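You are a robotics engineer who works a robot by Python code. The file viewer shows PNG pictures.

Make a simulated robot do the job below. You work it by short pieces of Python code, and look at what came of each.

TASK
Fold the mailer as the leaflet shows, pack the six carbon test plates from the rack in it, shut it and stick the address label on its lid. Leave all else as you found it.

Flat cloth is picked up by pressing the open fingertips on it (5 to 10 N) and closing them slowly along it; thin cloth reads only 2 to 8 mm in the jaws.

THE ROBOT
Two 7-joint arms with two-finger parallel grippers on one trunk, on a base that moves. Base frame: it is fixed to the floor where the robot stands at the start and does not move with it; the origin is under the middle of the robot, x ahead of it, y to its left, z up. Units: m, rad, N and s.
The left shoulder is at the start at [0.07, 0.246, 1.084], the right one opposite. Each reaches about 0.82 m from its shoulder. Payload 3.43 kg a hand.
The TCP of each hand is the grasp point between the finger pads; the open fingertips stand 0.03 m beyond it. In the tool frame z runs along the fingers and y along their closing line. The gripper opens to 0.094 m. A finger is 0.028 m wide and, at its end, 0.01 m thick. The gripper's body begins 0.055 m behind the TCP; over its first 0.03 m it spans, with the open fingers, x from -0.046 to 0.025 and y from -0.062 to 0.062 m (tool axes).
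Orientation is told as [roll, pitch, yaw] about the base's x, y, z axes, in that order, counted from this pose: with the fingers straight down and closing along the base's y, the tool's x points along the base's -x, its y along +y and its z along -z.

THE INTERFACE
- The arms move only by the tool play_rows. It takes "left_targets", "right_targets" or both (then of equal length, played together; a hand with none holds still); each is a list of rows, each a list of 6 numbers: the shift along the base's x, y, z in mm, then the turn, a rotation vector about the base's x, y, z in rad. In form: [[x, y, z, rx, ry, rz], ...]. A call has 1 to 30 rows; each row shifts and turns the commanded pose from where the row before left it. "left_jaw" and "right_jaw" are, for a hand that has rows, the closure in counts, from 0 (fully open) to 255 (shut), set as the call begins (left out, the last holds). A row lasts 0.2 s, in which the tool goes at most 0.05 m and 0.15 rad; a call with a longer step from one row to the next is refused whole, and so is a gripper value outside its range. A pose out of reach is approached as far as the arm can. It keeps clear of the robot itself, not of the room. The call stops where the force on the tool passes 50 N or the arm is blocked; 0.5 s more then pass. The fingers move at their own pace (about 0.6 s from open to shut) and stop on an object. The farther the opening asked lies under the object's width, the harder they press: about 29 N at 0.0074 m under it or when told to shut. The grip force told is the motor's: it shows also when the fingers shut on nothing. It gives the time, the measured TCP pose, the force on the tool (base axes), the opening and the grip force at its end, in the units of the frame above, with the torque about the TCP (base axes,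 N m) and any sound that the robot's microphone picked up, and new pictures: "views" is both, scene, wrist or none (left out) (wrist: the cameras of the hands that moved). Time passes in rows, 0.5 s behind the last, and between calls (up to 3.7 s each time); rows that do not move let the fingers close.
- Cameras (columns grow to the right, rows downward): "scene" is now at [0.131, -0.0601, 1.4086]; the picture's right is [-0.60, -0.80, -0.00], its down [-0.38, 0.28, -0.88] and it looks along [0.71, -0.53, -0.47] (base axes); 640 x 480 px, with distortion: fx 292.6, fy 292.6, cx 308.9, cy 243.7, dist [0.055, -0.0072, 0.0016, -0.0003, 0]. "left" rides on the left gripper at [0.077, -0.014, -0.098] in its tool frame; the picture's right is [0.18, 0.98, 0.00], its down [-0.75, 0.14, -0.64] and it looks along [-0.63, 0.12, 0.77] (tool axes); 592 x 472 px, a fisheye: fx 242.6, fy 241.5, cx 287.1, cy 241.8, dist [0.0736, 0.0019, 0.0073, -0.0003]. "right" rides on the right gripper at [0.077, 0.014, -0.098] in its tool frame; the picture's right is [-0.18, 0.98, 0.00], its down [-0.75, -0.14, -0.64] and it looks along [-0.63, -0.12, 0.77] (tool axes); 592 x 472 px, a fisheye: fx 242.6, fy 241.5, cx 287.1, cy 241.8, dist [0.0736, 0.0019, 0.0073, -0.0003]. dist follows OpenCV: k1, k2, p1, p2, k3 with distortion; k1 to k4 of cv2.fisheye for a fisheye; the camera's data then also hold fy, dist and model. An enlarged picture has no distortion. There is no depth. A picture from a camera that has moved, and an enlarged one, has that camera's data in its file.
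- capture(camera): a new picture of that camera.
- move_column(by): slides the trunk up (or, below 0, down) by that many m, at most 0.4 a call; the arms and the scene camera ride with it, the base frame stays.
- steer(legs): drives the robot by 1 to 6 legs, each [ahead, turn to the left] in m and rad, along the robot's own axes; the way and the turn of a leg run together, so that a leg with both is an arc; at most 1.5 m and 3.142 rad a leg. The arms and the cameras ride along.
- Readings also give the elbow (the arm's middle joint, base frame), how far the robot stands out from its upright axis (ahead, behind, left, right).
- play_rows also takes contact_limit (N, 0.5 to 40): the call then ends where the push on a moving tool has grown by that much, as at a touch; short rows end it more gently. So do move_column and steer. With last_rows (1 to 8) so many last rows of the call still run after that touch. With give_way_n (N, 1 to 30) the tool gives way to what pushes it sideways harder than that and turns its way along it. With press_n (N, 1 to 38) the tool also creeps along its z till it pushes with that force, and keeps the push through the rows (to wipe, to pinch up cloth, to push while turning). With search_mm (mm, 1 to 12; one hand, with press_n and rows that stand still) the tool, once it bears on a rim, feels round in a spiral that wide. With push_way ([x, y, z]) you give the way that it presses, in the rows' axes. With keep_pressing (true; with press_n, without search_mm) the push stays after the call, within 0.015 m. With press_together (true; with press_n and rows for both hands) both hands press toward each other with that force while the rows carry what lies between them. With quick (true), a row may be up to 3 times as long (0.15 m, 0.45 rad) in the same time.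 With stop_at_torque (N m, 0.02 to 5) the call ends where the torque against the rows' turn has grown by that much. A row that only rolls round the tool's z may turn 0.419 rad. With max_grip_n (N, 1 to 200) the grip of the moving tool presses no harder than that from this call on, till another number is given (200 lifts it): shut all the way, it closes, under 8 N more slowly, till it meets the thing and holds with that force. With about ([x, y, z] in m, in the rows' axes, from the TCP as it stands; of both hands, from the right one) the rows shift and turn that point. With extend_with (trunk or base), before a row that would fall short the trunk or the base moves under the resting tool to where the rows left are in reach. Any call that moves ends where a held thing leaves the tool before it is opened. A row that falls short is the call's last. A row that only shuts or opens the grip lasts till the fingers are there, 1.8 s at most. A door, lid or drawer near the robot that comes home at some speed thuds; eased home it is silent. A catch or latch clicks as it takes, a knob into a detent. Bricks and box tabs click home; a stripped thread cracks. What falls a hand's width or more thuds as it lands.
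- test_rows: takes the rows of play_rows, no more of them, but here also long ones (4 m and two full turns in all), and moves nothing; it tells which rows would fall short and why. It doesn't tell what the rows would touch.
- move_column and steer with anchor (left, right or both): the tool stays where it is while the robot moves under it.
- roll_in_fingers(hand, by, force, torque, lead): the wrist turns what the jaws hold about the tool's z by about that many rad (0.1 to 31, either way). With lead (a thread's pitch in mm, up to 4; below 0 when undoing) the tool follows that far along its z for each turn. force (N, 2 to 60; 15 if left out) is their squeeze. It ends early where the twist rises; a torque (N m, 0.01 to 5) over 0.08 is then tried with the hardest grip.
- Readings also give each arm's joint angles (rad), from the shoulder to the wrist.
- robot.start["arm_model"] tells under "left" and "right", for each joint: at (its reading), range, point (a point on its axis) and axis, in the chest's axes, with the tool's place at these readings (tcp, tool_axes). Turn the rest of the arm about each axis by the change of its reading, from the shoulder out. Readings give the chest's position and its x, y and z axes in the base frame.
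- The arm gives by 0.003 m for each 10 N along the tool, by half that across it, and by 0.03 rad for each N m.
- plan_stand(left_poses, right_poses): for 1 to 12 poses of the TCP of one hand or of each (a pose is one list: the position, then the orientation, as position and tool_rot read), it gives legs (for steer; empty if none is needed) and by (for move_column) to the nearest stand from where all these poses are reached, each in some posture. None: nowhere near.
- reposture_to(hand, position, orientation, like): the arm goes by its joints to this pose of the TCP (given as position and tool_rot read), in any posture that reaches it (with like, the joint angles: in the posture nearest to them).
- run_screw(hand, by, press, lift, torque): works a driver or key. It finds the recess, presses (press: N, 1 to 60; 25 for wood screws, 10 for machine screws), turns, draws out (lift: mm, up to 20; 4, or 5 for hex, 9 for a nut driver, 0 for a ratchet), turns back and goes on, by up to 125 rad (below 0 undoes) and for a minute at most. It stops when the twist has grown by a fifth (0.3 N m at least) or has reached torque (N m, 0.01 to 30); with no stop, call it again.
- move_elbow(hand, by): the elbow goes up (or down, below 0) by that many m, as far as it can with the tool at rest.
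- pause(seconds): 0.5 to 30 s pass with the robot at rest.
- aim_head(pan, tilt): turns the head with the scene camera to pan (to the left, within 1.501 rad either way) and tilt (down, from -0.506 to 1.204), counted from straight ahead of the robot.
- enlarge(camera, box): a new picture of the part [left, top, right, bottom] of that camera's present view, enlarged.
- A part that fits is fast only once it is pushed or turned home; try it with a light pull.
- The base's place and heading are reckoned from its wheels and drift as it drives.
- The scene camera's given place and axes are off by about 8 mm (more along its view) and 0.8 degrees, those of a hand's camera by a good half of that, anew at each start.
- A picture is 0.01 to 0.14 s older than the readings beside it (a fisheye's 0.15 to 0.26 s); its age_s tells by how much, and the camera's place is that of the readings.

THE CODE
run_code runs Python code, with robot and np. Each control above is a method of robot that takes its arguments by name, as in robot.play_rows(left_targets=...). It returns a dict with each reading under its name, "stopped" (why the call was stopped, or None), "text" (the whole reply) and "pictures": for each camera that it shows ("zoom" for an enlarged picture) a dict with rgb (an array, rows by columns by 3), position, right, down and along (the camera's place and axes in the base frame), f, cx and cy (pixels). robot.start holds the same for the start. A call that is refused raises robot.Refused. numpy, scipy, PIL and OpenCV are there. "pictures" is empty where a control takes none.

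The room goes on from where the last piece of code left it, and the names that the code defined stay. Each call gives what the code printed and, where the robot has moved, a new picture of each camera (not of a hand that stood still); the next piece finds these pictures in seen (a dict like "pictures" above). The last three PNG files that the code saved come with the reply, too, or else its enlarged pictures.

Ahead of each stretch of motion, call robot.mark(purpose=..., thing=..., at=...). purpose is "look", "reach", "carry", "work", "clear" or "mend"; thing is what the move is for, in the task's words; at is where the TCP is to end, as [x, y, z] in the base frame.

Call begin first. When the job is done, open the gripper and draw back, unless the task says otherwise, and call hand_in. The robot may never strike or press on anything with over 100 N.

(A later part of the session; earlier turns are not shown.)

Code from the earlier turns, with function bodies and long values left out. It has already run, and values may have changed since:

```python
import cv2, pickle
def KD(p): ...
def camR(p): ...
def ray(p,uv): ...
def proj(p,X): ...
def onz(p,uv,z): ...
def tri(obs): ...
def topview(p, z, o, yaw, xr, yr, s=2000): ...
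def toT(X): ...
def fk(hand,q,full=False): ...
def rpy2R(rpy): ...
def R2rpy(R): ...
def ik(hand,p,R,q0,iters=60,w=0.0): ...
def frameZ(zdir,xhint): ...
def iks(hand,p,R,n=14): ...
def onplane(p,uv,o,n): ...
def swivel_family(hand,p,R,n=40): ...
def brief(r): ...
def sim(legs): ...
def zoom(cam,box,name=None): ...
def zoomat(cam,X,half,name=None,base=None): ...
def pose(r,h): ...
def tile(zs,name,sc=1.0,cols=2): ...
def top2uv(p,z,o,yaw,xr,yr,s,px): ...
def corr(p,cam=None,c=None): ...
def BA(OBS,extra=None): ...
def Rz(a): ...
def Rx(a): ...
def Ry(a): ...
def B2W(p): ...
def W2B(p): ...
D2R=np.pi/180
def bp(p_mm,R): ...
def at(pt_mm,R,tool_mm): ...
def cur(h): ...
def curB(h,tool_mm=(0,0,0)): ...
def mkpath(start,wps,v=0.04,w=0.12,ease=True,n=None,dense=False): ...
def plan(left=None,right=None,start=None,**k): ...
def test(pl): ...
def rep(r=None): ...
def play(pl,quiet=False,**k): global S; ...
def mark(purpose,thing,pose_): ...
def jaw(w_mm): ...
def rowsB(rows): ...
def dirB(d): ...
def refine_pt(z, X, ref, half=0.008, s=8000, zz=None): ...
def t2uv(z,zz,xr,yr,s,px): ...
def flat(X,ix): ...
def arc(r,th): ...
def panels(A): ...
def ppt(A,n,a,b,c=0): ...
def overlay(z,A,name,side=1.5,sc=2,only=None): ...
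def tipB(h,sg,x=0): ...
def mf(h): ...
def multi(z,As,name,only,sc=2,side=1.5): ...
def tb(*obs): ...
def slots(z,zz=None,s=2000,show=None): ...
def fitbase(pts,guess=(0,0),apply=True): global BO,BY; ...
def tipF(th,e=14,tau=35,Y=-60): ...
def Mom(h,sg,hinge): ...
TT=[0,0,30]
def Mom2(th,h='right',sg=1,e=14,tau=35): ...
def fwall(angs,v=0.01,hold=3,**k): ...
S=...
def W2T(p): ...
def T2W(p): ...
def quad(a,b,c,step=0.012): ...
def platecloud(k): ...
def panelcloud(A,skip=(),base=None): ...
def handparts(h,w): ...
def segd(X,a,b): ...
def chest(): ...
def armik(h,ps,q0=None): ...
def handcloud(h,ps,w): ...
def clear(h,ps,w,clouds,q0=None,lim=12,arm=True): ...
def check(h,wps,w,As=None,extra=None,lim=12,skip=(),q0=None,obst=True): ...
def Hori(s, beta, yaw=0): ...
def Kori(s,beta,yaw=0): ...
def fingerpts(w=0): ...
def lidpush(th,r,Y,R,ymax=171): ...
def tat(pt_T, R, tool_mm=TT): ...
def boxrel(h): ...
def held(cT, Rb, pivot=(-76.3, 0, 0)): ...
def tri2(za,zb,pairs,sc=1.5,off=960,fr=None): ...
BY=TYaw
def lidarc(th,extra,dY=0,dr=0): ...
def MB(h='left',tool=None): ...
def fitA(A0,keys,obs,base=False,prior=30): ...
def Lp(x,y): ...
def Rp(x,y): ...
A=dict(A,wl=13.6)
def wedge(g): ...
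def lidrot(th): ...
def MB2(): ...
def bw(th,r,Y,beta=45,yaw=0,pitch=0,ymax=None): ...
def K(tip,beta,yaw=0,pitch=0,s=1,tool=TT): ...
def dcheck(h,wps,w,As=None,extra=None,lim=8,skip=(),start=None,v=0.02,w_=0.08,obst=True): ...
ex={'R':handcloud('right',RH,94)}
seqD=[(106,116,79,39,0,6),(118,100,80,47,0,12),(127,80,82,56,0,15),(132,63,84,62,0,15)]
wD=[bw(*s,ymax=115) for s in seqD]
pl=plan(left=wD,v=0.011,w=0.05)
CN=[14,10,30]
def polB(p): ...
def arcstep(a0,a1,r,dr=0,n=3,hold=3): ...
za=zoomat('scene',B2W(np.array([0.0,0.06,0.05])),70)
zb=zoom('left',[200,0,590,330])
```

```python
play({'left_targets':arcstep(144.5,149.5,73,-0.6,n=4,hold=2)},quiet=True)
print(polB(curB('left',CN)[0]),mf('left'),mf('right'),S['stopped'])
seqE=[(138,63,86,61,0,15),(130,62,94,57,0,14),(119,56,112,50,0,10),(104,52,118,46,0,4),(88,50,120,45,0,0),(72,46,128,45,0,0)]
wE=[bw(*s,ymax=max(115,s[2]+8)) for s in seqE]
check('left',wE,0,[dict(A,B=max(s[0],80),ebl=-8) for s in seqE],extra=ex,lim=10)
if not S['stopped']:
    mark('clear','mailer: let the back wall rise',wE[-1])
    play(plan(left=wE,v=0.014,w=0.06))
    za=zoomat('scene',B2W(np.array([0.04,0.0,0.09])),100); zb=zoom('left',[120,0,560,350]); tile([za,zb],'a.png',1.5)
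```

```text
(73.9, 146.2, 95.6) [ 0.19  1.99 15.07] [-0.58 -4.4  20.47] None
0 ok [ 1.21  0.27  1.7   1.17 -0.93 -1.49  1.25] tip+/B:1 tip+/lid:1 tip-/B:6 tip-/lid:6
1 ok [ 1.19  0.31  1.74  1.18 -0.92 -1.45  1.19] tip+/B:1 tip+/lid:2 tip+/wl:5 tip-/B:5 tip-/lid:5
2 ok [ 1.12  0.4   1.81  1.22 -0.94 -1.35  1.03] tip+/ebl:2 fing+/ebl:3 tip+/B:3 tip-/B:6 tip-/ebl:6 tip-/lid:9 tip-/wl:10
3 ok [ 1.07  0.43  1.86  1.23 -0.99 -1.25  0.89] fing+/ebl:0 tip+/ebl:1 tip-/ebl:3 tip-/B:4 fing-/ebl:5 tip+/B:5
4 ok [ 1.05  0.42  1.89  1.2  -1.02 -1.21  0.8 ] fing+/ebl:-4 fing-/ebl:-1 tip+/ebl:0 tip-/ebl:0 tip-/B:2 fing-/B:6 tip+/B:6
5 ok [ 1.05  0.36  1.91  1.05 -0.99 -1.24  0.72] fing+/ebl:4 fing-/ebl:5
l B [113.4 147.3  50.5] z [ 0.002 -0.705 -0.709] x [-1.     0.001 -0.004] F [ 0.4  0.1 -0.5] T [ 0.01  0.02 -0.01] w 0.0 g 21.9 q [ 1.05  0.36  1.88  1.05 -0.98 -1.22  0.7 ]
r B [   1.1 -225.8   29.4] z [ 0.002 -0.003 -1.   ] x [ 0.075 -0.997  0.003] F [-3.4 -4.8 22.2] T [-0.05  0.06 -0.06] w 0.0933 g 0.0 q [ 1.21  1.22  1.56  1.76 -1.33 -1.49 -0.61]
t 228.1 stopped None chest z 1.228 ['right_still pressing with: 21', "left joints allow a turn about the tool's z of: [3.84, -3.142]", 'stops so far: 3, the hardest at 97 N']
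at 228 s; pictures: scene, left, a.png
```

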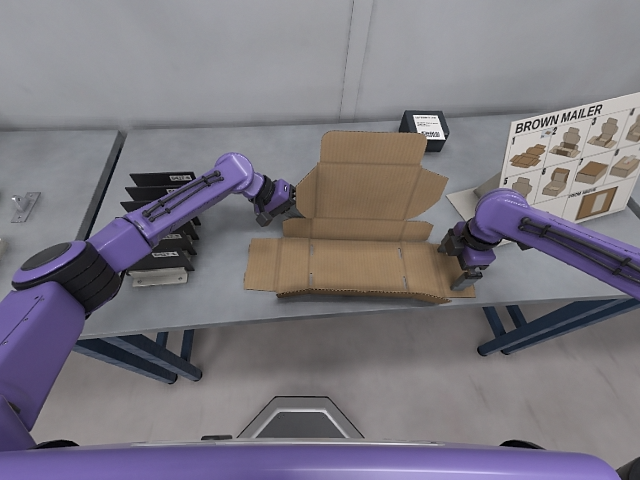

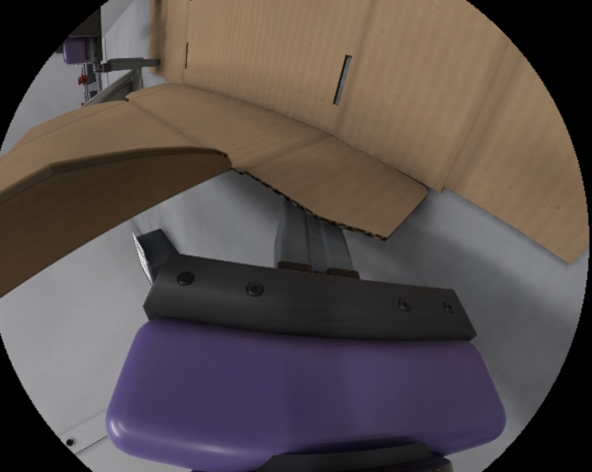

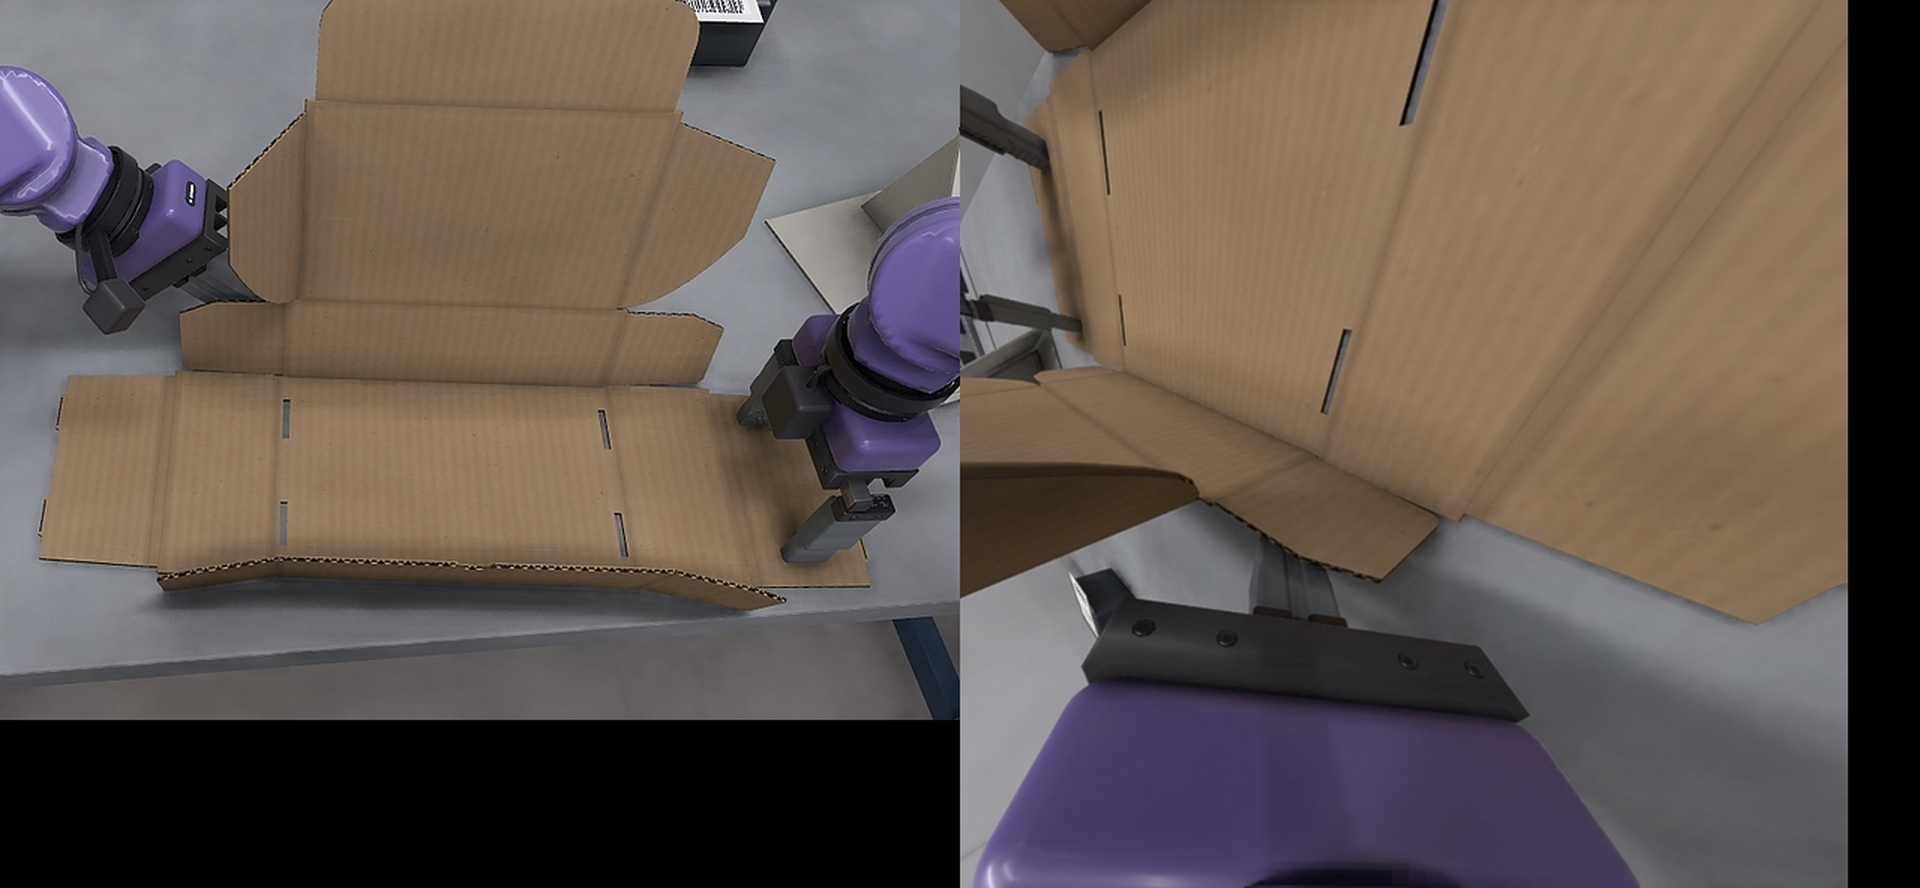

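```python
z=zoomat('scene',B2W(np.array([0.0,0.0,0.0])),70); pts=slots(z); print(np.round(pts,1)); fitbase(pts)
A1,_=fitA(dict(A,B=75),['B','lid','wl','wr','ebl','ebr','F','efl','efr'],[
 (za,Lp(306,100),'lid',(149,107,0)),(za,Lp(682,112),'lid',(149,-107,0)),(za,Lp(228,188),'wl',(120.5,63.5,0)),(za,Lp(775,160),'wr',(120.5,-63.5,0)),
 (za,Lp(181,313),'ebl',(55,71.6,0)),(za,Lp(723,328),'ebr',(55,-71.6,0)),(za,Lp(286,301),'B',(72.6,115,0)),(za,Lp(628,310),'B',(72.6,-115,0)),
 (za,Lp(275,559),'F',(-72.6,115,0)),(za,Lp(678,570),'F',(-72.6,-115,0)),(za,Lp(158,578),'efl',(-55,71.6,0)),(za,Lp(786,599),'efr',(-55,-71.6,0)),
 (zb,Rp(1383,580),'ebl',(55,71.6,0)),(zb,Rp(1210,503),'B',(72.6,115,0))])
multi(za,[A1],'b.png',('B','lid','tuck','wl','wr','ebl','ebr','base','F','efl','efr','il','ir'))
```

```text
[[  40.2 -110.9]
 [  39.2  112. ]
 [ -41.1 -111.1]
 [ -41.4  111.8]]
shift [-0.8018  0.4557] turn deg 0.16786598071489633 res [-0.  -0.2  0.3  0.2  0.1 -0.1 -0.3  0.1]
{'B': 77.3, 'lid': 0.6, 'wl': 48.3, 'wr': 1.2, 'ebl': -2.1, 'ebr': -4.4, 'F': 75.0, 'efl': -9.3, 'efr': -9.3} res mm [0.3 1.  0.2 0.6 1.1 0.6 1.5 0.9 1.3 1.8 0.9 0.5 0.4 1.5]
at 228 s; pictures: b.png
```

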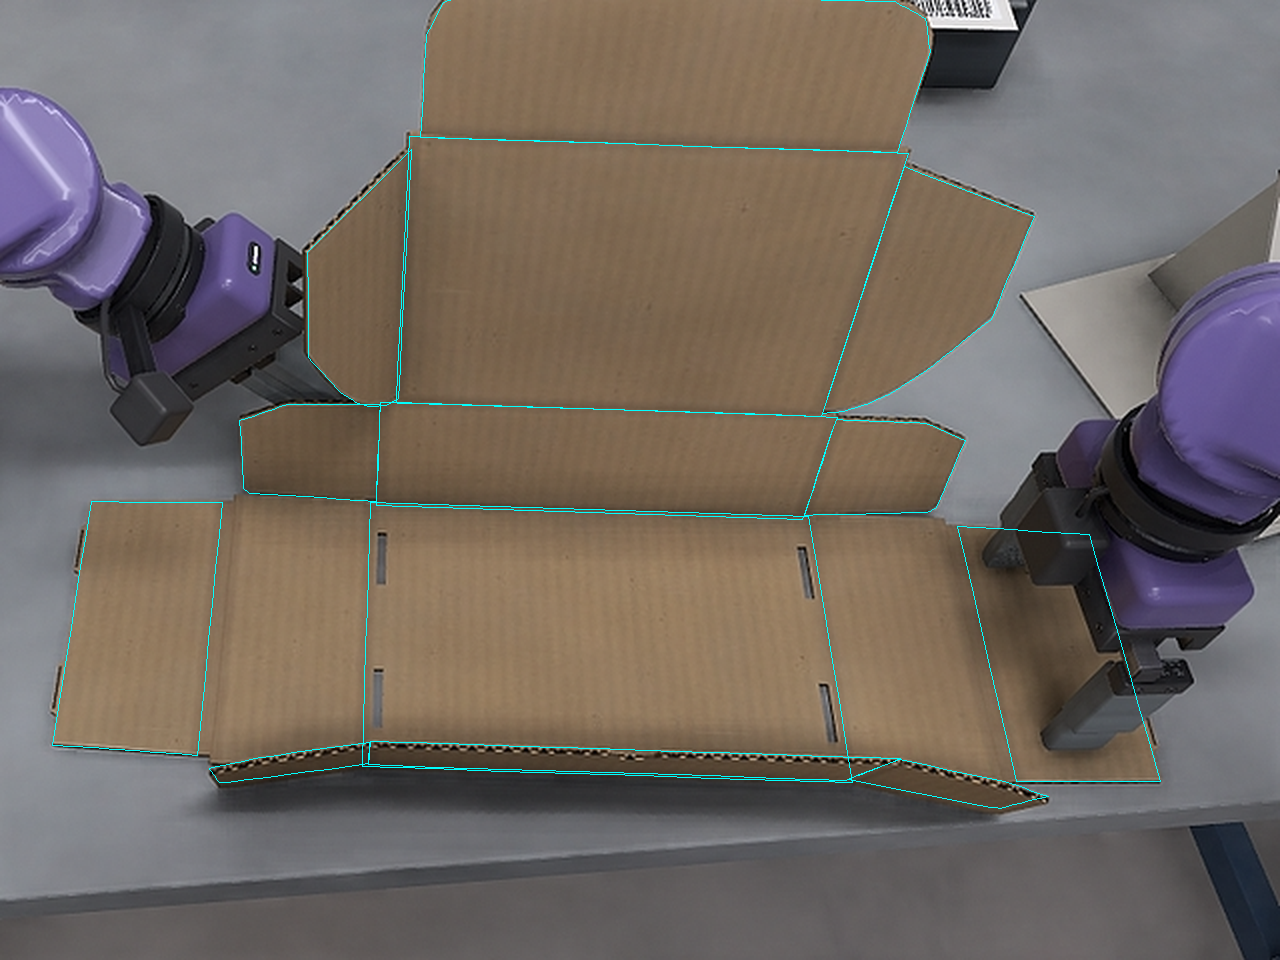

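```python
A={k:round(v,1) for k,v in A1.items()}
def stickpts(w=0):
    g=[]
    for s in (1,-1):
        for zz in np.r_[np.arange(-54,13,3.),13.01,16,20,24,28,30]:
            t=10 if zz>13 else 16
            for x in (-14,-7,0,7,14):
                for y in (w/2,w/2+t/2,w/2+t): g.append((x,s*y,zz))
    return np.array(g,float)
SP=stickpts()
def touch(A_,n,a,b,R,side=-1,gap=0,pts=None,tool=TT,info=False):
    # tool point over the panel point (a,b), shifted along the normal till the finger just touches that side
    M,poly=panels(A_)[n]; Rm,o=M[:3,:3],M[:3,3]; p=o+Rm@[a,b,0]
    X=((SP if pts is None else pts)-np.array(tool,float))@R.T+p; L=(X-o)@Rm; pl_=poly[:,:2].astype(np.float32)
    ins=np.array([cv2.pointPolygonTest(pl_,(float(u),float(v)),True)>-1 for u,v in L[:,:2]])
    d=(L[ins,2]*side); i=d.argmin(); sh=1.5+gap-d[i]; p=p+Rm[:,2]*side*sh
    if info: print(n,round(A_.get(n,0)),'tip',np.round(p),'contact',np.round(L[ins][i,:2]),'tool pt',(SP if pts is None else pts)[ins][i])
    return at(p,R,tool)
def KR(s,beta,yaw=0,pitch=0): return Ry(pitch*D2R)@Kori(s,beta,yaw)
sqb=[(-3,28,48,45,0,0,2),(25,26,52,47,0,0,0),(55,24,54,50,0,0,0),(85,24,54,53,12,0,0),(115,22,54,56,32,0,0),(135,22,54,58,44,0,0),(146,22,54,58,50,0,0)]
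wb=[touch(dict(A,ebl=e),'ebl',a,b,KR(1,be,ya,pi),gap=g,info=True) for e,a,b,be,ya,pi,g in sqb]
check('left',wb,0,[dict(A,ebl=s[0]) for s in sqb],extra=ex,lim=16)
sqf=[(-10,28,50,55,0,0,4),(20,26,52,55,0,0,0),(55,24,54,58,0,0,0),(85,24,54,62,0,0,0),(115,22,54,70,0,4,0),(135,22,54,76,0,8,0),(146,22,54,78,0,10,0)]
wf=[touch(dict(A,efl=e),'efl',-a,b,KR(1,be,ya,pi),gap=g,info=True) for e,a,b,be,ya,pi,g in sqf]
check('left',wf,0,[dict(A,efl=s[0],ebl=82) for s in sqf],extra=ex,lim=16)
```

```text
ebl -3 tip [110. 162.  20.] contact [61. 61.] tool pt [ 14. -16.  -6.]
ebl 25 tip [ 77. 170.  25.] contact [46. 61.] tool pt [ 14. -16.  12.]
ebl 55 tip [ 48. 159.  30.] contact [27. 62.] tool pt [ 14. -10.  30.]
ebl 85 tip [ 30. 133.  33.] contact [27. 66.] tool pt [ 14. -10.  30.]
ebl 115 tip [ 29. 102.  32.] contact [26. 68.] tool pt [ 14. -10.  30.]
ebl 135 tip [38. 83. 30.] contact [31. 41.] tool pt [-14. -10.  30.]
ebl 146 tip [43. 76. 28.] contact [31. 42.] tool pt [-14. -10.  30.]
0 ok [ 1.02  0.44  1.9   1.09 -0.95 -1.24  0.66] fing-/ebl:3 fing+/ebl:5 tip-/ebl:9 tip+/ebl:10 any/table:15
1 ok [ 1.01  0.57  1.86  1.32 -1.02 -1.19  0.77] fing-/ebl:2 tip-/ebl:3 tip+/ebl:7 fing+/ebl:8
2 ok [ 1.03  0.62  1.8   1.48 -1.12 -1.15  0.92] tip-/ebl:3 fing-/ebl:5 tip+/ebl:9 fing+/ebl:16
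3 ok [ 1.09  0.65  1.69  1.67 -1.42 -0.99  1.36] tip-/ebl:4 fing-/ebl:6 body/wl:7 tip+/ebl:10
4 ok [ 1.15  0.56  1.59  1.76 -1.84 -1.    2.09] tip-/ebl:3 fing-/ebl:8 tip+/ebl:10
5 ok [ 1.16  0.45  1.57  1.72 -1.95 -1.13  2.46] tip-/ebl:2 fing-/ebl:8 tip+/ebl:9
6 ok [ 1.15  0.4   1.57  1.69 -2.   -1.19  2.61] tip-/ebl:2 fing-/ebl:9 tip+/ebl:9
efl -10 tip [-121.  159.   15.] contact [-64.  55.] tool pt [-14. -16.  -9.]
efl 20 tip [-85. 171.  23.] contact [-57.  65.] tool pt [-14. -16.  -3.]
efl 55 tip [-49. 160.  31.] contact [-25.  61.] tool pt [-14. -10.  30.]
efl 85 tip [-32. 131.  35.] contact [-25.  68.] tool pt [-14. -10.  30.]
efl 115 tip [-29. 106.  34.] contact [-30.  47.] tool pt [ 14. -10.  30.]
efl 135 tip [-34.  89.  33.] contact [-30.  52.] tool pt [ 14. -10.  30.]
efl 146 tip [-39.  80.  31.] contact [-30.  56.] tool pt [ 14. -10.  30.]
0 ok [ 0.99  0.91  1.6   2.13 -1.59 -0.98  1.38] fing+/efl:4 fing-/efl:4 tip+/efl:12 tip-/efl:12 any/table:13
1 ok [ 1.03  0.9   1.63  2.04 -1.45 -1.01  1.27] fing-/efl:2 tip-/efl:4 fing+/efl:8 tip+/efl:8
2 ok [ 1.1   0.79  1.64  1.91 -1.38 -1.1   1.3 ] fing-/efl:3 tip-/efl:3 tip+/efl:10 fing+/efl:14
3 ok [ 1.16  0.64  1.62  1.81 -1.38 -1.19  1.41] tip-/efl:3 fing-/efl:4 tip+/efl:11
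4 ok [ 1.24  0.46  1.57  1.67 -1.29 -1.37  1.55] tip-/efl:2 fing-/efl:6 tip+/efl:10
5 ok [ 1.29  0.33  1.53  1.55 -1.18 -1.49  1.62] tip-/efl:3 fing-/efl:6 tip+/efl:8 fing+/efl:15
6 ok [ 1.3   0.27  1.51  1.49 -1.13 -1.54  1.64] tip-/efl:2 fing-/efl:7 tip+/efl:7 fing+/efl:14
at 228 s; pictures: none, as the robot has not moved
```

```python
sqb=[(-3,28,46,45,0,4,2),(25,26,46,47,0,3,0),(55,24,45,50,3,0,0),(85,24,44,53,16,0,0),(112,22,47,56,34,0,0),(132,22,56,58,46,0,0),(145,22,58,58,52,0,0)]
wb=[touch(dict(A,ebl=e),'ebl',a,b,KR(1,be,ya,pi),gap=g,info=True) for e,a,b,be,ya,pi,g in sqb]
check('left',wb,0,[dict(A,ebl=s[0]) for s in sqb],extra=ex,lim=20)
sqf=[(-10,28,46,55,6,-14,5),(20,26,46,55,0,-12,0),(55,24,45,58,0,-6,0),(85,24,44,62,0,0,0),(112,22,50,70,0,5,0),(132,22,54,76,0,9,0),(145,22,54,78,0,11,0)]
wf=[touch(dict(A,efl=e),'efl',-a,b,KR(1,be,ya,pi),gap=g,info=True) for e,a,b,be,ya,pi,g in sqf]
check('left',wf,0,[dict(A,efl=s[0],ebl=82) for s in sqf],extra=ex,lim=20)
```

```text
ebl -3 tip [108. 160.  20.] contact [62. 59.] tool pt [ 14. -16.  -6.]
ebl 25 tip [ 79. 164.  25.] contact [30. 46.] tool pt [ 14. -10.  30.]
ebl 55 tip [ 55. 155.  28.] contact [27. 52.] tool pt [ 14. -10.  30.]
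ebl 85 tip [ 40. 133.  31.] contact [27. 55.] tool pt [ 14. -10.  30.]
ebl 112 tip [ 34. 109.  31.] contact [26. 60.] tool pt [ 14. -10.  30.]
ebl 132 tip [34. 85. 31.] contact [26. 70.] tool pt [ 14. -10.  30.]
ebl 145 tip [41. 73. 29.] contact [31. 45.] tool pt [-14. -10.  30.]
0 ok [ 1.04  0.41  1.9   1.03 -0.89 -1.31  0.7 ] fing-/ebl:3 fing+/ebl:4 tip+/ebl:7 tip-/ebl:7 any/table:15
1 ok [ 1.03  0.53  1.86  1.25 -0.97 -1.24  0.79] fing-/ebl:3 tip-/ebl:3 tip+/ebl:6 fing+/ebl:9 tip+/ol:19 any/table:20
2 ok [ 1.04  0.61  1.79  1.48 -1.16 -1.1   0.96] tip-/ebl:4 fing-/ebl:5 tip+/ebl:9 fing+/ebl:15
3 ok [ 1.1   0.64  1.67  1.66 -1.48 -0.95  1.44] body/wl:3 tip-/ebl:3 fing-/ebl:7 tip+/ebl:10 fing+/ebl:18
4 ok [ 1.15  0.57  1.58  1.76 -1.85 -1.    2.13] tip-/ebl:3 fing-/ebl:8 tip+/ebl:10 body/wl:17 fing+/ebl:20
5 ok [ 1.16  0.45  1.57  1.75 -1.97 -1.16  2.53] tip-/ebl:2 fing-/ebl:8 tip+/ebl:9
6 ok [ 1.15  0.38  1.57  1.7  -2.02 -1.22  2.68] tip-/ebl:2 fing-/ebl:9 tip+/ebl:9
efl -10 tip [-113.  156.   18.] contact [-53.  72.] tool pt [-14.   8.  -6.]
efl 20 tip [-84. 164.  23.] contact [-31.  43.] tool pt [-14. -10.  30.]
efl 55 tip [-56. 155.  29.] contact [-27.  52.] tool pt [-14. -10.  30.]
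efl 85 tip [-41. 130.  33.] contact [-25.  58.] tool pt [-14. -10.  30.]
efl 112 tip [-32. 110.  33.] contact [-30.  42.] tool pt [ 14. -10.  30.]
efl 132 tip [-32.  91.  33.] contact [-30.  52.] tool pt [ 14. -10.  30.]
efl 145 tip [-39.  80.  31.] contact [-30.  55.] tool pt [ 14. -10.  30.]
0 ok [ 0.89  0.96  1.6   2.26 -2.14 -0.89  1.66] fing+/efl:6 fing-/efl:6 tip+/efl:7 tip-/efl:8 any/table:12
1 ok [ 1.03  0.94  1.57  2.15 -1.81 -0.87  1.38] fing-/efl:2 tip-/efl:3 tip+/efl:6 fing+/efl:7 any/table:18 tip+/ol:20
2 ok [ 1.12  0.82  1.57  2.   -1.57 -1.    1.36] fing-/efl:3 tip-/efl:3 tip+/efl:9 fing+/efl:15
3 ok [ 1.19  0.66  1.57  1.84 -1.4  -1.15  1.43] tip-/efl:3 fing-/efl:4 tip+/efl:11 fing+/efl:18
4 ok [ 1.27  0.47  1.53  1.67 -1.25 -1.34  1.53] tip-/efl:2 fing-/efl:5 tip+/efl:10 fing+/efl:17
5 ok [ 1.32  0.33  1.49  1.53 -1.13 -1.47  1.59] tip-/efl:3 fing-/efl:6 tip+/efl:9 fing+/efl:16
6 ok [ 1.33  0.26  1.48  1.48 -1.08 -1.52  1.62] tip-/efl:2 fing-/efl:7 tip+/efl:7 fing+/efl:14
at 228 s; pictures: none, as the robot has not moved
```

```python
sqb=[(-3,26,46,45,0,3,2),(25,24,46,45,3,2,0),(55,22,45,46,13,0,0),(85,20,44,48,27,0,0),(110,18,47,52,36,0,0),(128,16,57,55,41,0,0),(138,15,65,56,43,0,0),(146,15,68,56,44,0,0)]
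wb=[touch(dict(A,ebl=e),'ebl',a,b,KR(1,be,ya,pi),gap=g,info=True) for e,a,b,be,ya,pi,g in sqb]
check('left',wb,0,[dict(A,ebl=s[0]) for s in sqb],extra=ex,lim=16)
check('left',wb[1:4],0,[dict(A,ebl=s[0]-10,B=88) for s in sqb[1:4]],extra=ex,lim=16,skip=('ebl',))
pl=plan(left=wb,v=0.016,w=0.1); test(pl)
```

```text
ebl -3 tip [108. 160.  18.] contact [60. 59.] tool pt [ 14. -16.  -6.]
ebl 25 tip [ 79. 164.  23.] contact [28. 45.] tool pt [ 14. -10.  30.]
ebl 55 tip [ 55. 155.  26.] contact [26. 50.] tool pt [ 14. -10.  30.]
ebl 85 tip [ 39. 134.  27.] contact [25. 53.] tool pt [ 14. -10.  30.]
ebl 110 tip [ 33. 111.  27.] contact [23. 59.] tool pt [ 14. -10.  30.]
ebl 128 tip [30. 88. 25.] contact [20. 71.] tool pt [ 14. -10.  30.]
ebl 138 tip [30. 73. 24.] contact [24. 53.] tool pt [-14. -10.  30.]
ebl 146 tip [33. 65. 24.] contact [24. 57.] tool pt [-14. -10.  30.]
0 ok [ 1.03  0.41  1.9   1.04 -0.91 -1.29  0.69] fing-/ebl:3 fing+/ebl:4 tip+/ebl:8 tip-/ebl:8 any/table:13
1 ok [ 0.99  0.56  1.87  1.31 -1.01 -1.15  0.79] fing-/ebl:2 tip-/ebl:2 tip+/ebl:6 fing+/ebl:8
2 ok [ 0.99  0.69  1.78  1.59 -1.3  -0.89  1.09] tip-/ebl:2 fing-/ebl:6 tip+/ebl:8 fing+/ebl:14
3 ok [ 1.05  0.7   1.65  1.77 -1.77 -0.78  1.72] tip-/ebl:3 fing-/ebl:7 tip+/ebl:8
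4 ok [ 1.07  0.61  1.63  1.8  -1.98 -0.94  2.16] tip-/ebl:3 fing-/ebl:8 tip+/ebl:9
5 ok [ 1.08  0.5   1.63  1.77 -2.02 -1.08  2.37] tip-/ebl:2 fing-/ebl:9 tip+/ebl:9
6 ok [ 1.08  0.44  1.62  1.73 -2.03 -1.13  2.44] tip-/ebl:2 fing-/ebl:9 tip+/ebl:9
7 ok [ 1.08  0.41  1.62  1.71 -2.04 -1.14  2.47] tip-/ebl:2 fing-/ebl:9 tip+/ebl:9
0 ok [ 0.99  0.56  1.87  1.31 -1.01 -1.15  0.79] 
1 ok [ 0.99  0.69  1.78  1.59 -1.3  -0.89  1.09] 
2 ok [ 1.05  0.7   1.65  1.77 -1.77 -0.78  1.72] body/wl:6
TEST 15 rows: every row is in reach
at 228 s; pictures: scene
```

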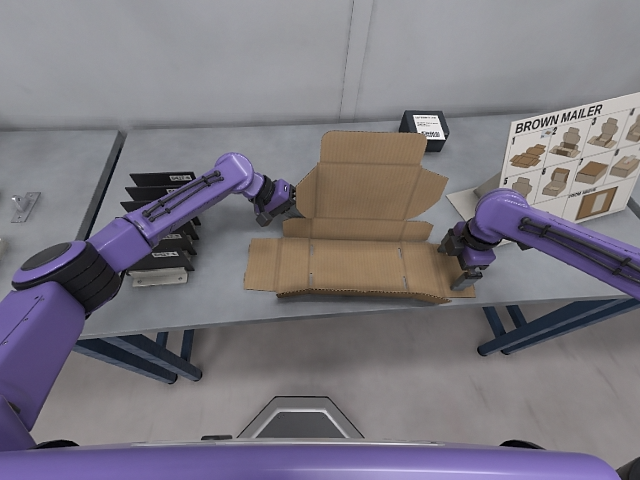

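```python
mark('work','mailer: fold the back left ear in',wb[-1])
pl=plan(left=wb,v=0.014,w=0.09); play(pl)
za=zoomat('scene',B2W(np.array([0.03,0.06,0.05])),65); zb=zoom('left',[130,30,470,300]); tile([za,zb],'a.png',1.5)
multi(zb,[dict(A,ebl=146),dict(A,ebl=140,B=72)],'b.png',('B','ebl','base'))
```

```text
l B [22.1 77.  47.7] z [ 0.394 -0.396 -0.829] x [-0.714 -0.7   -0.005] F [0.2 0.8 0.8] T [0.05 0.02 0.  ] w 0.0 g 21.7 q [ 1.    0.4   1.7   1.71 -2.07 -1.2   2.45]
r B [   0.9 -226.    30.3] z [ 0.    -0.002 -1.   ] x [ 0.079 -0.997  0.002] F [-1.9 -3.8 21.7] T [-0.08  0.02  0.17] w 0.0933 g 0.1 q [ 1.21  1.21  1.56  1.75 -1.34 -1.49 -0.62]
t 232.0 stopped None chest z 1.228 ['right_still pressing with: 21', "left joints allow a turn about the tool's z of: [6.283, -1.047]", 'stops so far: 3, the hardest at 97 N']
at 232 s; pictures: scene, left, a.png, b.png
```

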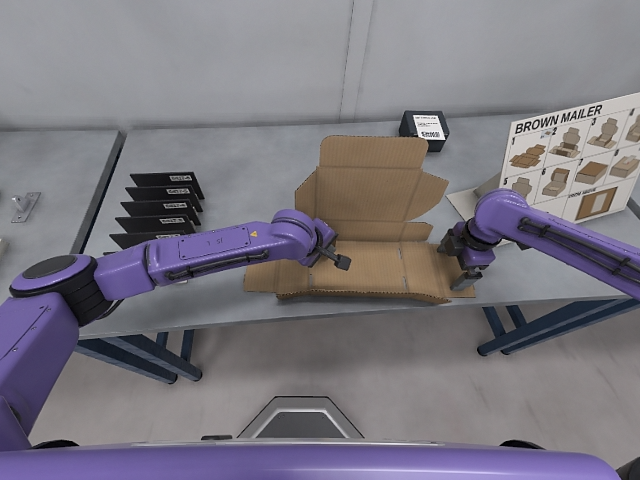

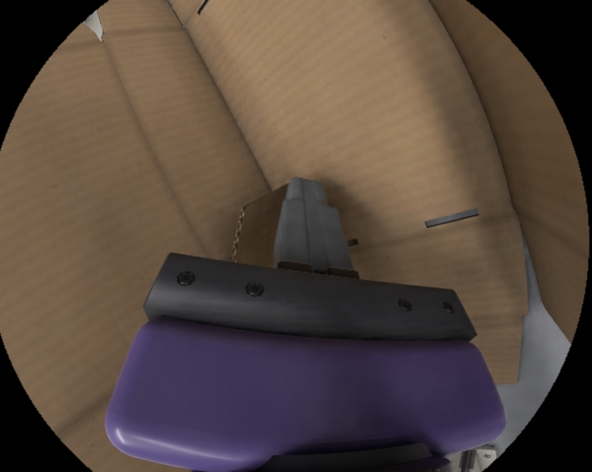

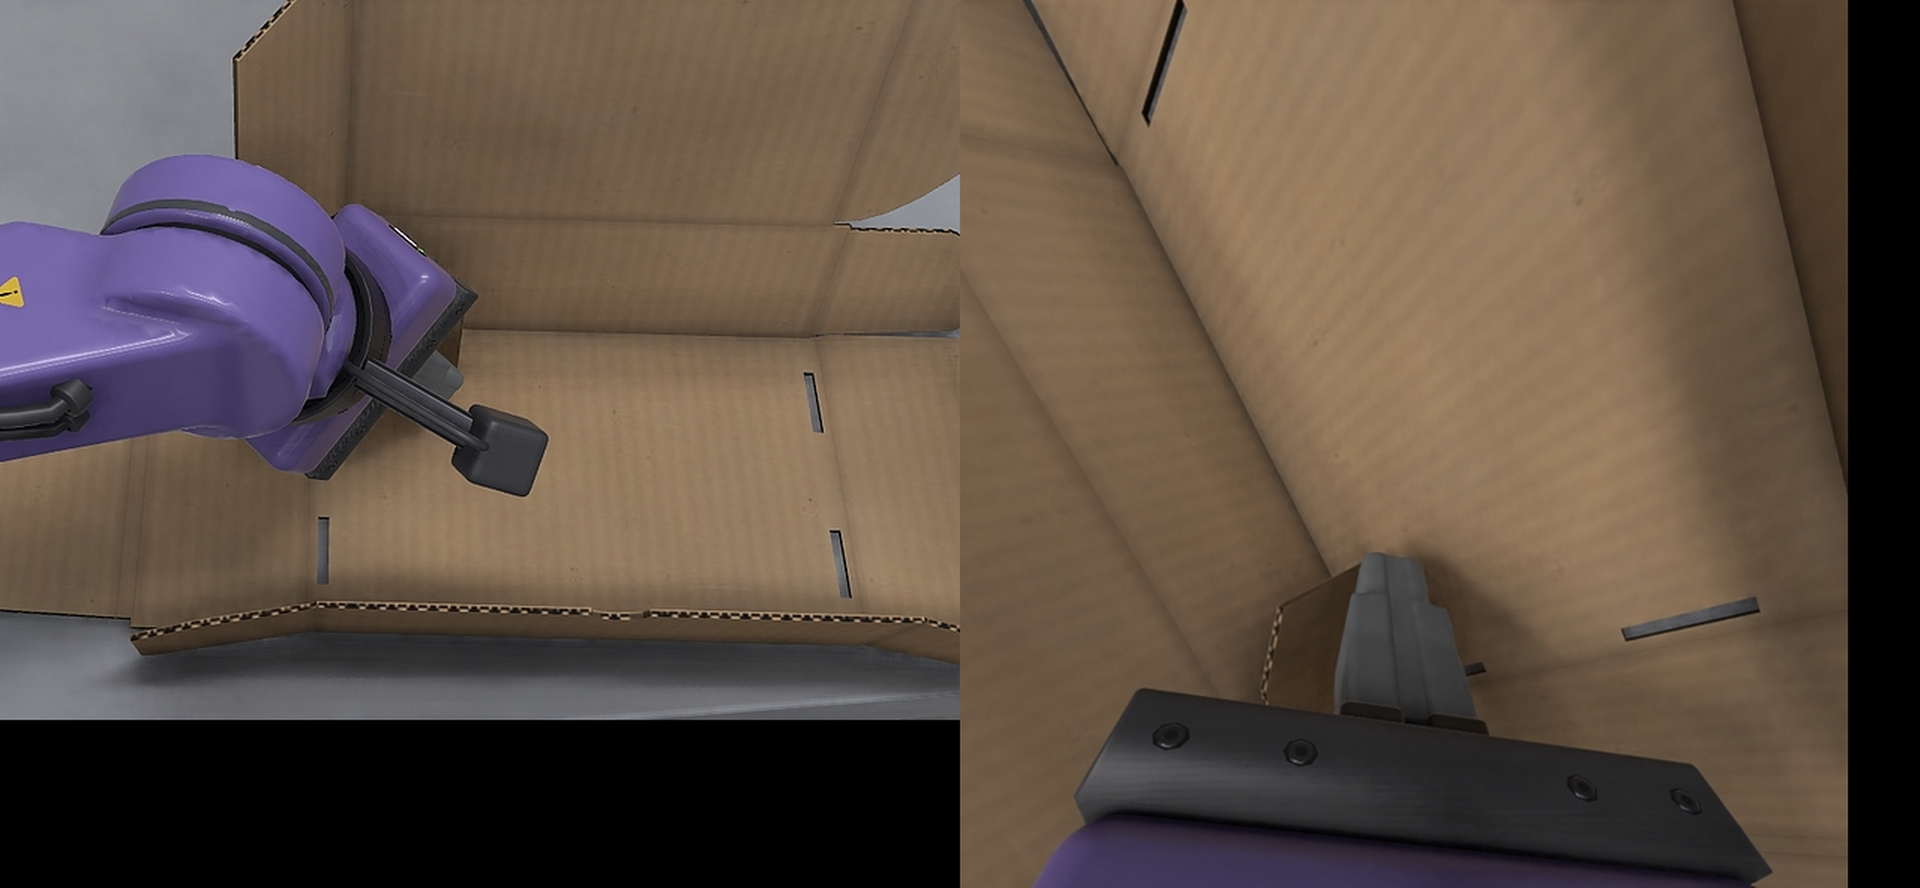

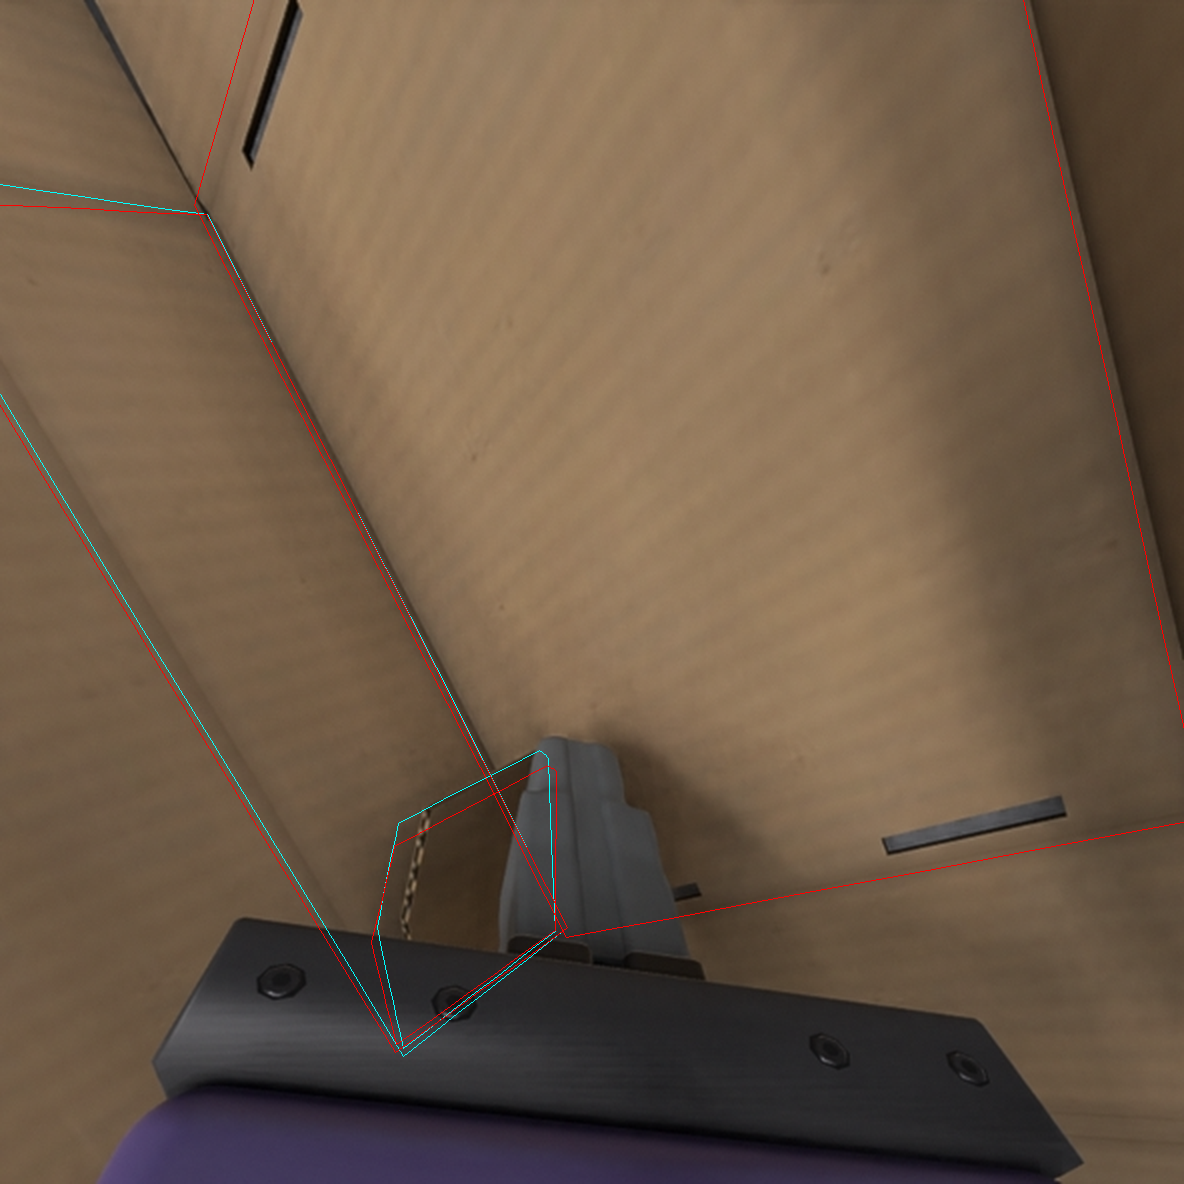

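```python
sqf=[(-10,24,46,55,-2,-12,4),(20,22,46,55,0,-11,0),(55,20,45,58,0,-6,0),(85,18,45,62,0,0,0),(112,16,52,70,0,5,0),(132,15,57,76,0,9,0),(145,15,58,78,0,11,0)]
wf=[touch(dict(A,efl=e),'efl',-a,b,KR(1,be,ya,pi),gap=g,info=True) for e,a,b,be,ya,pi,g in sqf]
wret=[wb[5],wb[4],wb[3],K([32,160,32],48,20),K([-25,200,40],52,10,-5),K([-100,204,30],55,2,-10),K([-122,180,20],55,-2,-12)]
dcheck('left',wret[3:]+wf[:1],0,dict(A,ebl=82),extra=ex,lim=22,start=wb[3])
pl1=plan(left=wret+wf[:1],v=0.03,w=0.12); pl2=plan(left=wf[1:],start={'left':wf[0]},v=0.016,w=0.09)
test({'left_targets':(pl1['left_targets']+pl2['left_targets'])[:30]}); print(len(pl1['left_targets']),len(pl2['left_targets']))
```

```text
efl -10 tip [-116.  156.   13.] contact [-51.  71.] tool pt [-14.   8.  -9.]
efl 20 tip [-83. 164.  19.] contact [-27.  43.] tool pt [-14. -10.  30.]
efl 55 tip [-55. 155.  25.] contact [-23.  52.] tool pt [-14. -10.  30.]
efl 85 tip [-39. 130.  27.] contact [-19.  59.] tool pt [-14. -10.  30.]
efl 112 tip [-29. 109.  28.] contact [-24.  44.] tool pt [ 14. -10.  30.]
efl 132 tip [-29.  89.  27.] contact [-23.  55.] tool pt [ 14. -10.  30.]
efl 145 tip [-35.  77.  25.] contact [-23.  59.] tool pt [ 14. -10.  30.]
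left 15 pts noik 0 q_end [ 0.93  0.93  1.6   2.21 -1.92 -0.91  1.43] tip-/ebl:2@0 fing-/ebl:4@0 tip-/efl:4@11 tip+/ebl:5@0 fing-/efl:5@11 fing+/efl:5@14 any/table:7@14 tip+/efl:8@11 fing+/ebl:14@0 body/wl:19@0
TEST 25 rows: every row is in reach
13 12
at 232 s; pictures: scene
```

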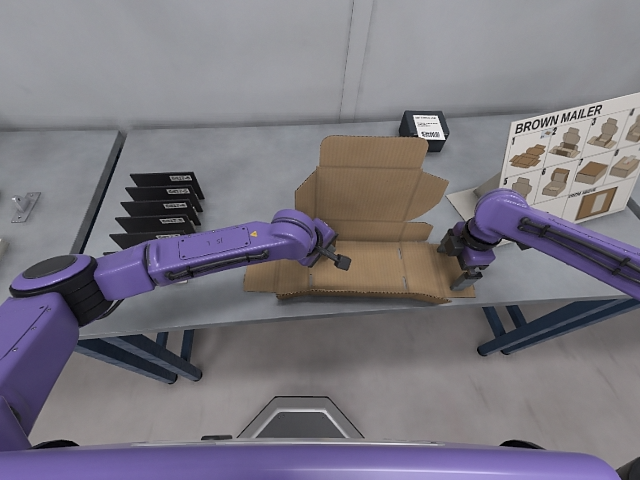

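```python
sqf[0]=(-10,30,46,55,-2,-12,4); sqf[1]=(20,26,46,55,0,-11,0); sqf[2]=(55,22,45,58,0,-6,0)
wf=[touch(dict(A,efl=e),'efl',-a,b,KR(1,be,ya,pi),gap=g) for e,a,b,be,ya,pi,g in sqf]
wret=[wb[5],wb[4],wb[3],K([32,160,32],48,20),K([-25,203,42],52,10,-5),K([-104,209,36],55,2,-10),K([-127,184,26],55,-2,-12)]
dcheck('left',wret[3:]+wf[:1],0,dict(A,ebl=82),extra=ex,lim=12,start=wb[3])
mark('reach','mailer: front left ear',wf[0])
pl1=plan(left=wret+wf[:1],v=0.028,w=0.12); pl2=plan(left=wf[1:],start={'left':wf[0]},v=0.016,w=0.09)
play(pl1,quiet=True)
mark('work','mailer: fold the front left ear in',wf[-1])
play(plan(left=wf[1:],v=0.016,w=0.09))
za=zoomat('scene',B2W(np.array([0.0,0.06,0.05])),65); zb=zoom('left',[100,0,500,320]); tile([za,zb],'a.png',1.5)
multi(zb,[dict(A,efl=145,ebl=82)],'b.png',('B','ebl','base','F','efl'))
```

```text
left 15 pts noik 0 q_end [ 0.93  0.94  1.61  2.22 -1.91 -0.92  1.44] tip-/ebl:2@0 fing-/ebl:4@0 tip+/ebl:5@0 fing+/efl:5@14 fing-/efl:7@14 tip+/efl:9@14 tip-/efl:11@11
l B [-28.4  83.9  56.9] z [-0.187 -0.204 -0.961] x [-0.982  0.001  0.191] F [-0.1 -0.6  0.6] T [0.01 0.04 0.01] w 0.0 g 22.0 q [ 1.28  0.24  1.54  1.44 -1.11 -1.58  1.63]
r B [   1.4 -225.6   29.4] z [ 0.001 -0.002 -1.   ] x [ 0.071 -0.998  0.002] F [-2.3 -1.3 23. ] T [-0.06  0.03 -0.14] w 0.0933 g 0.0 q [ 1.21  1.21  1.56  1.75 -1.33 -1.49 -0.61]
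t 238.7 stopped None chest z 1.2279 ['right_still pressing with: 21', "left joints allow a turn about the tool's z of: [4.712, -2.269]", 'stops so far: 3, the hardest at 97 N']
at 239 s; pictures: scene, left, a.png, b.png
```

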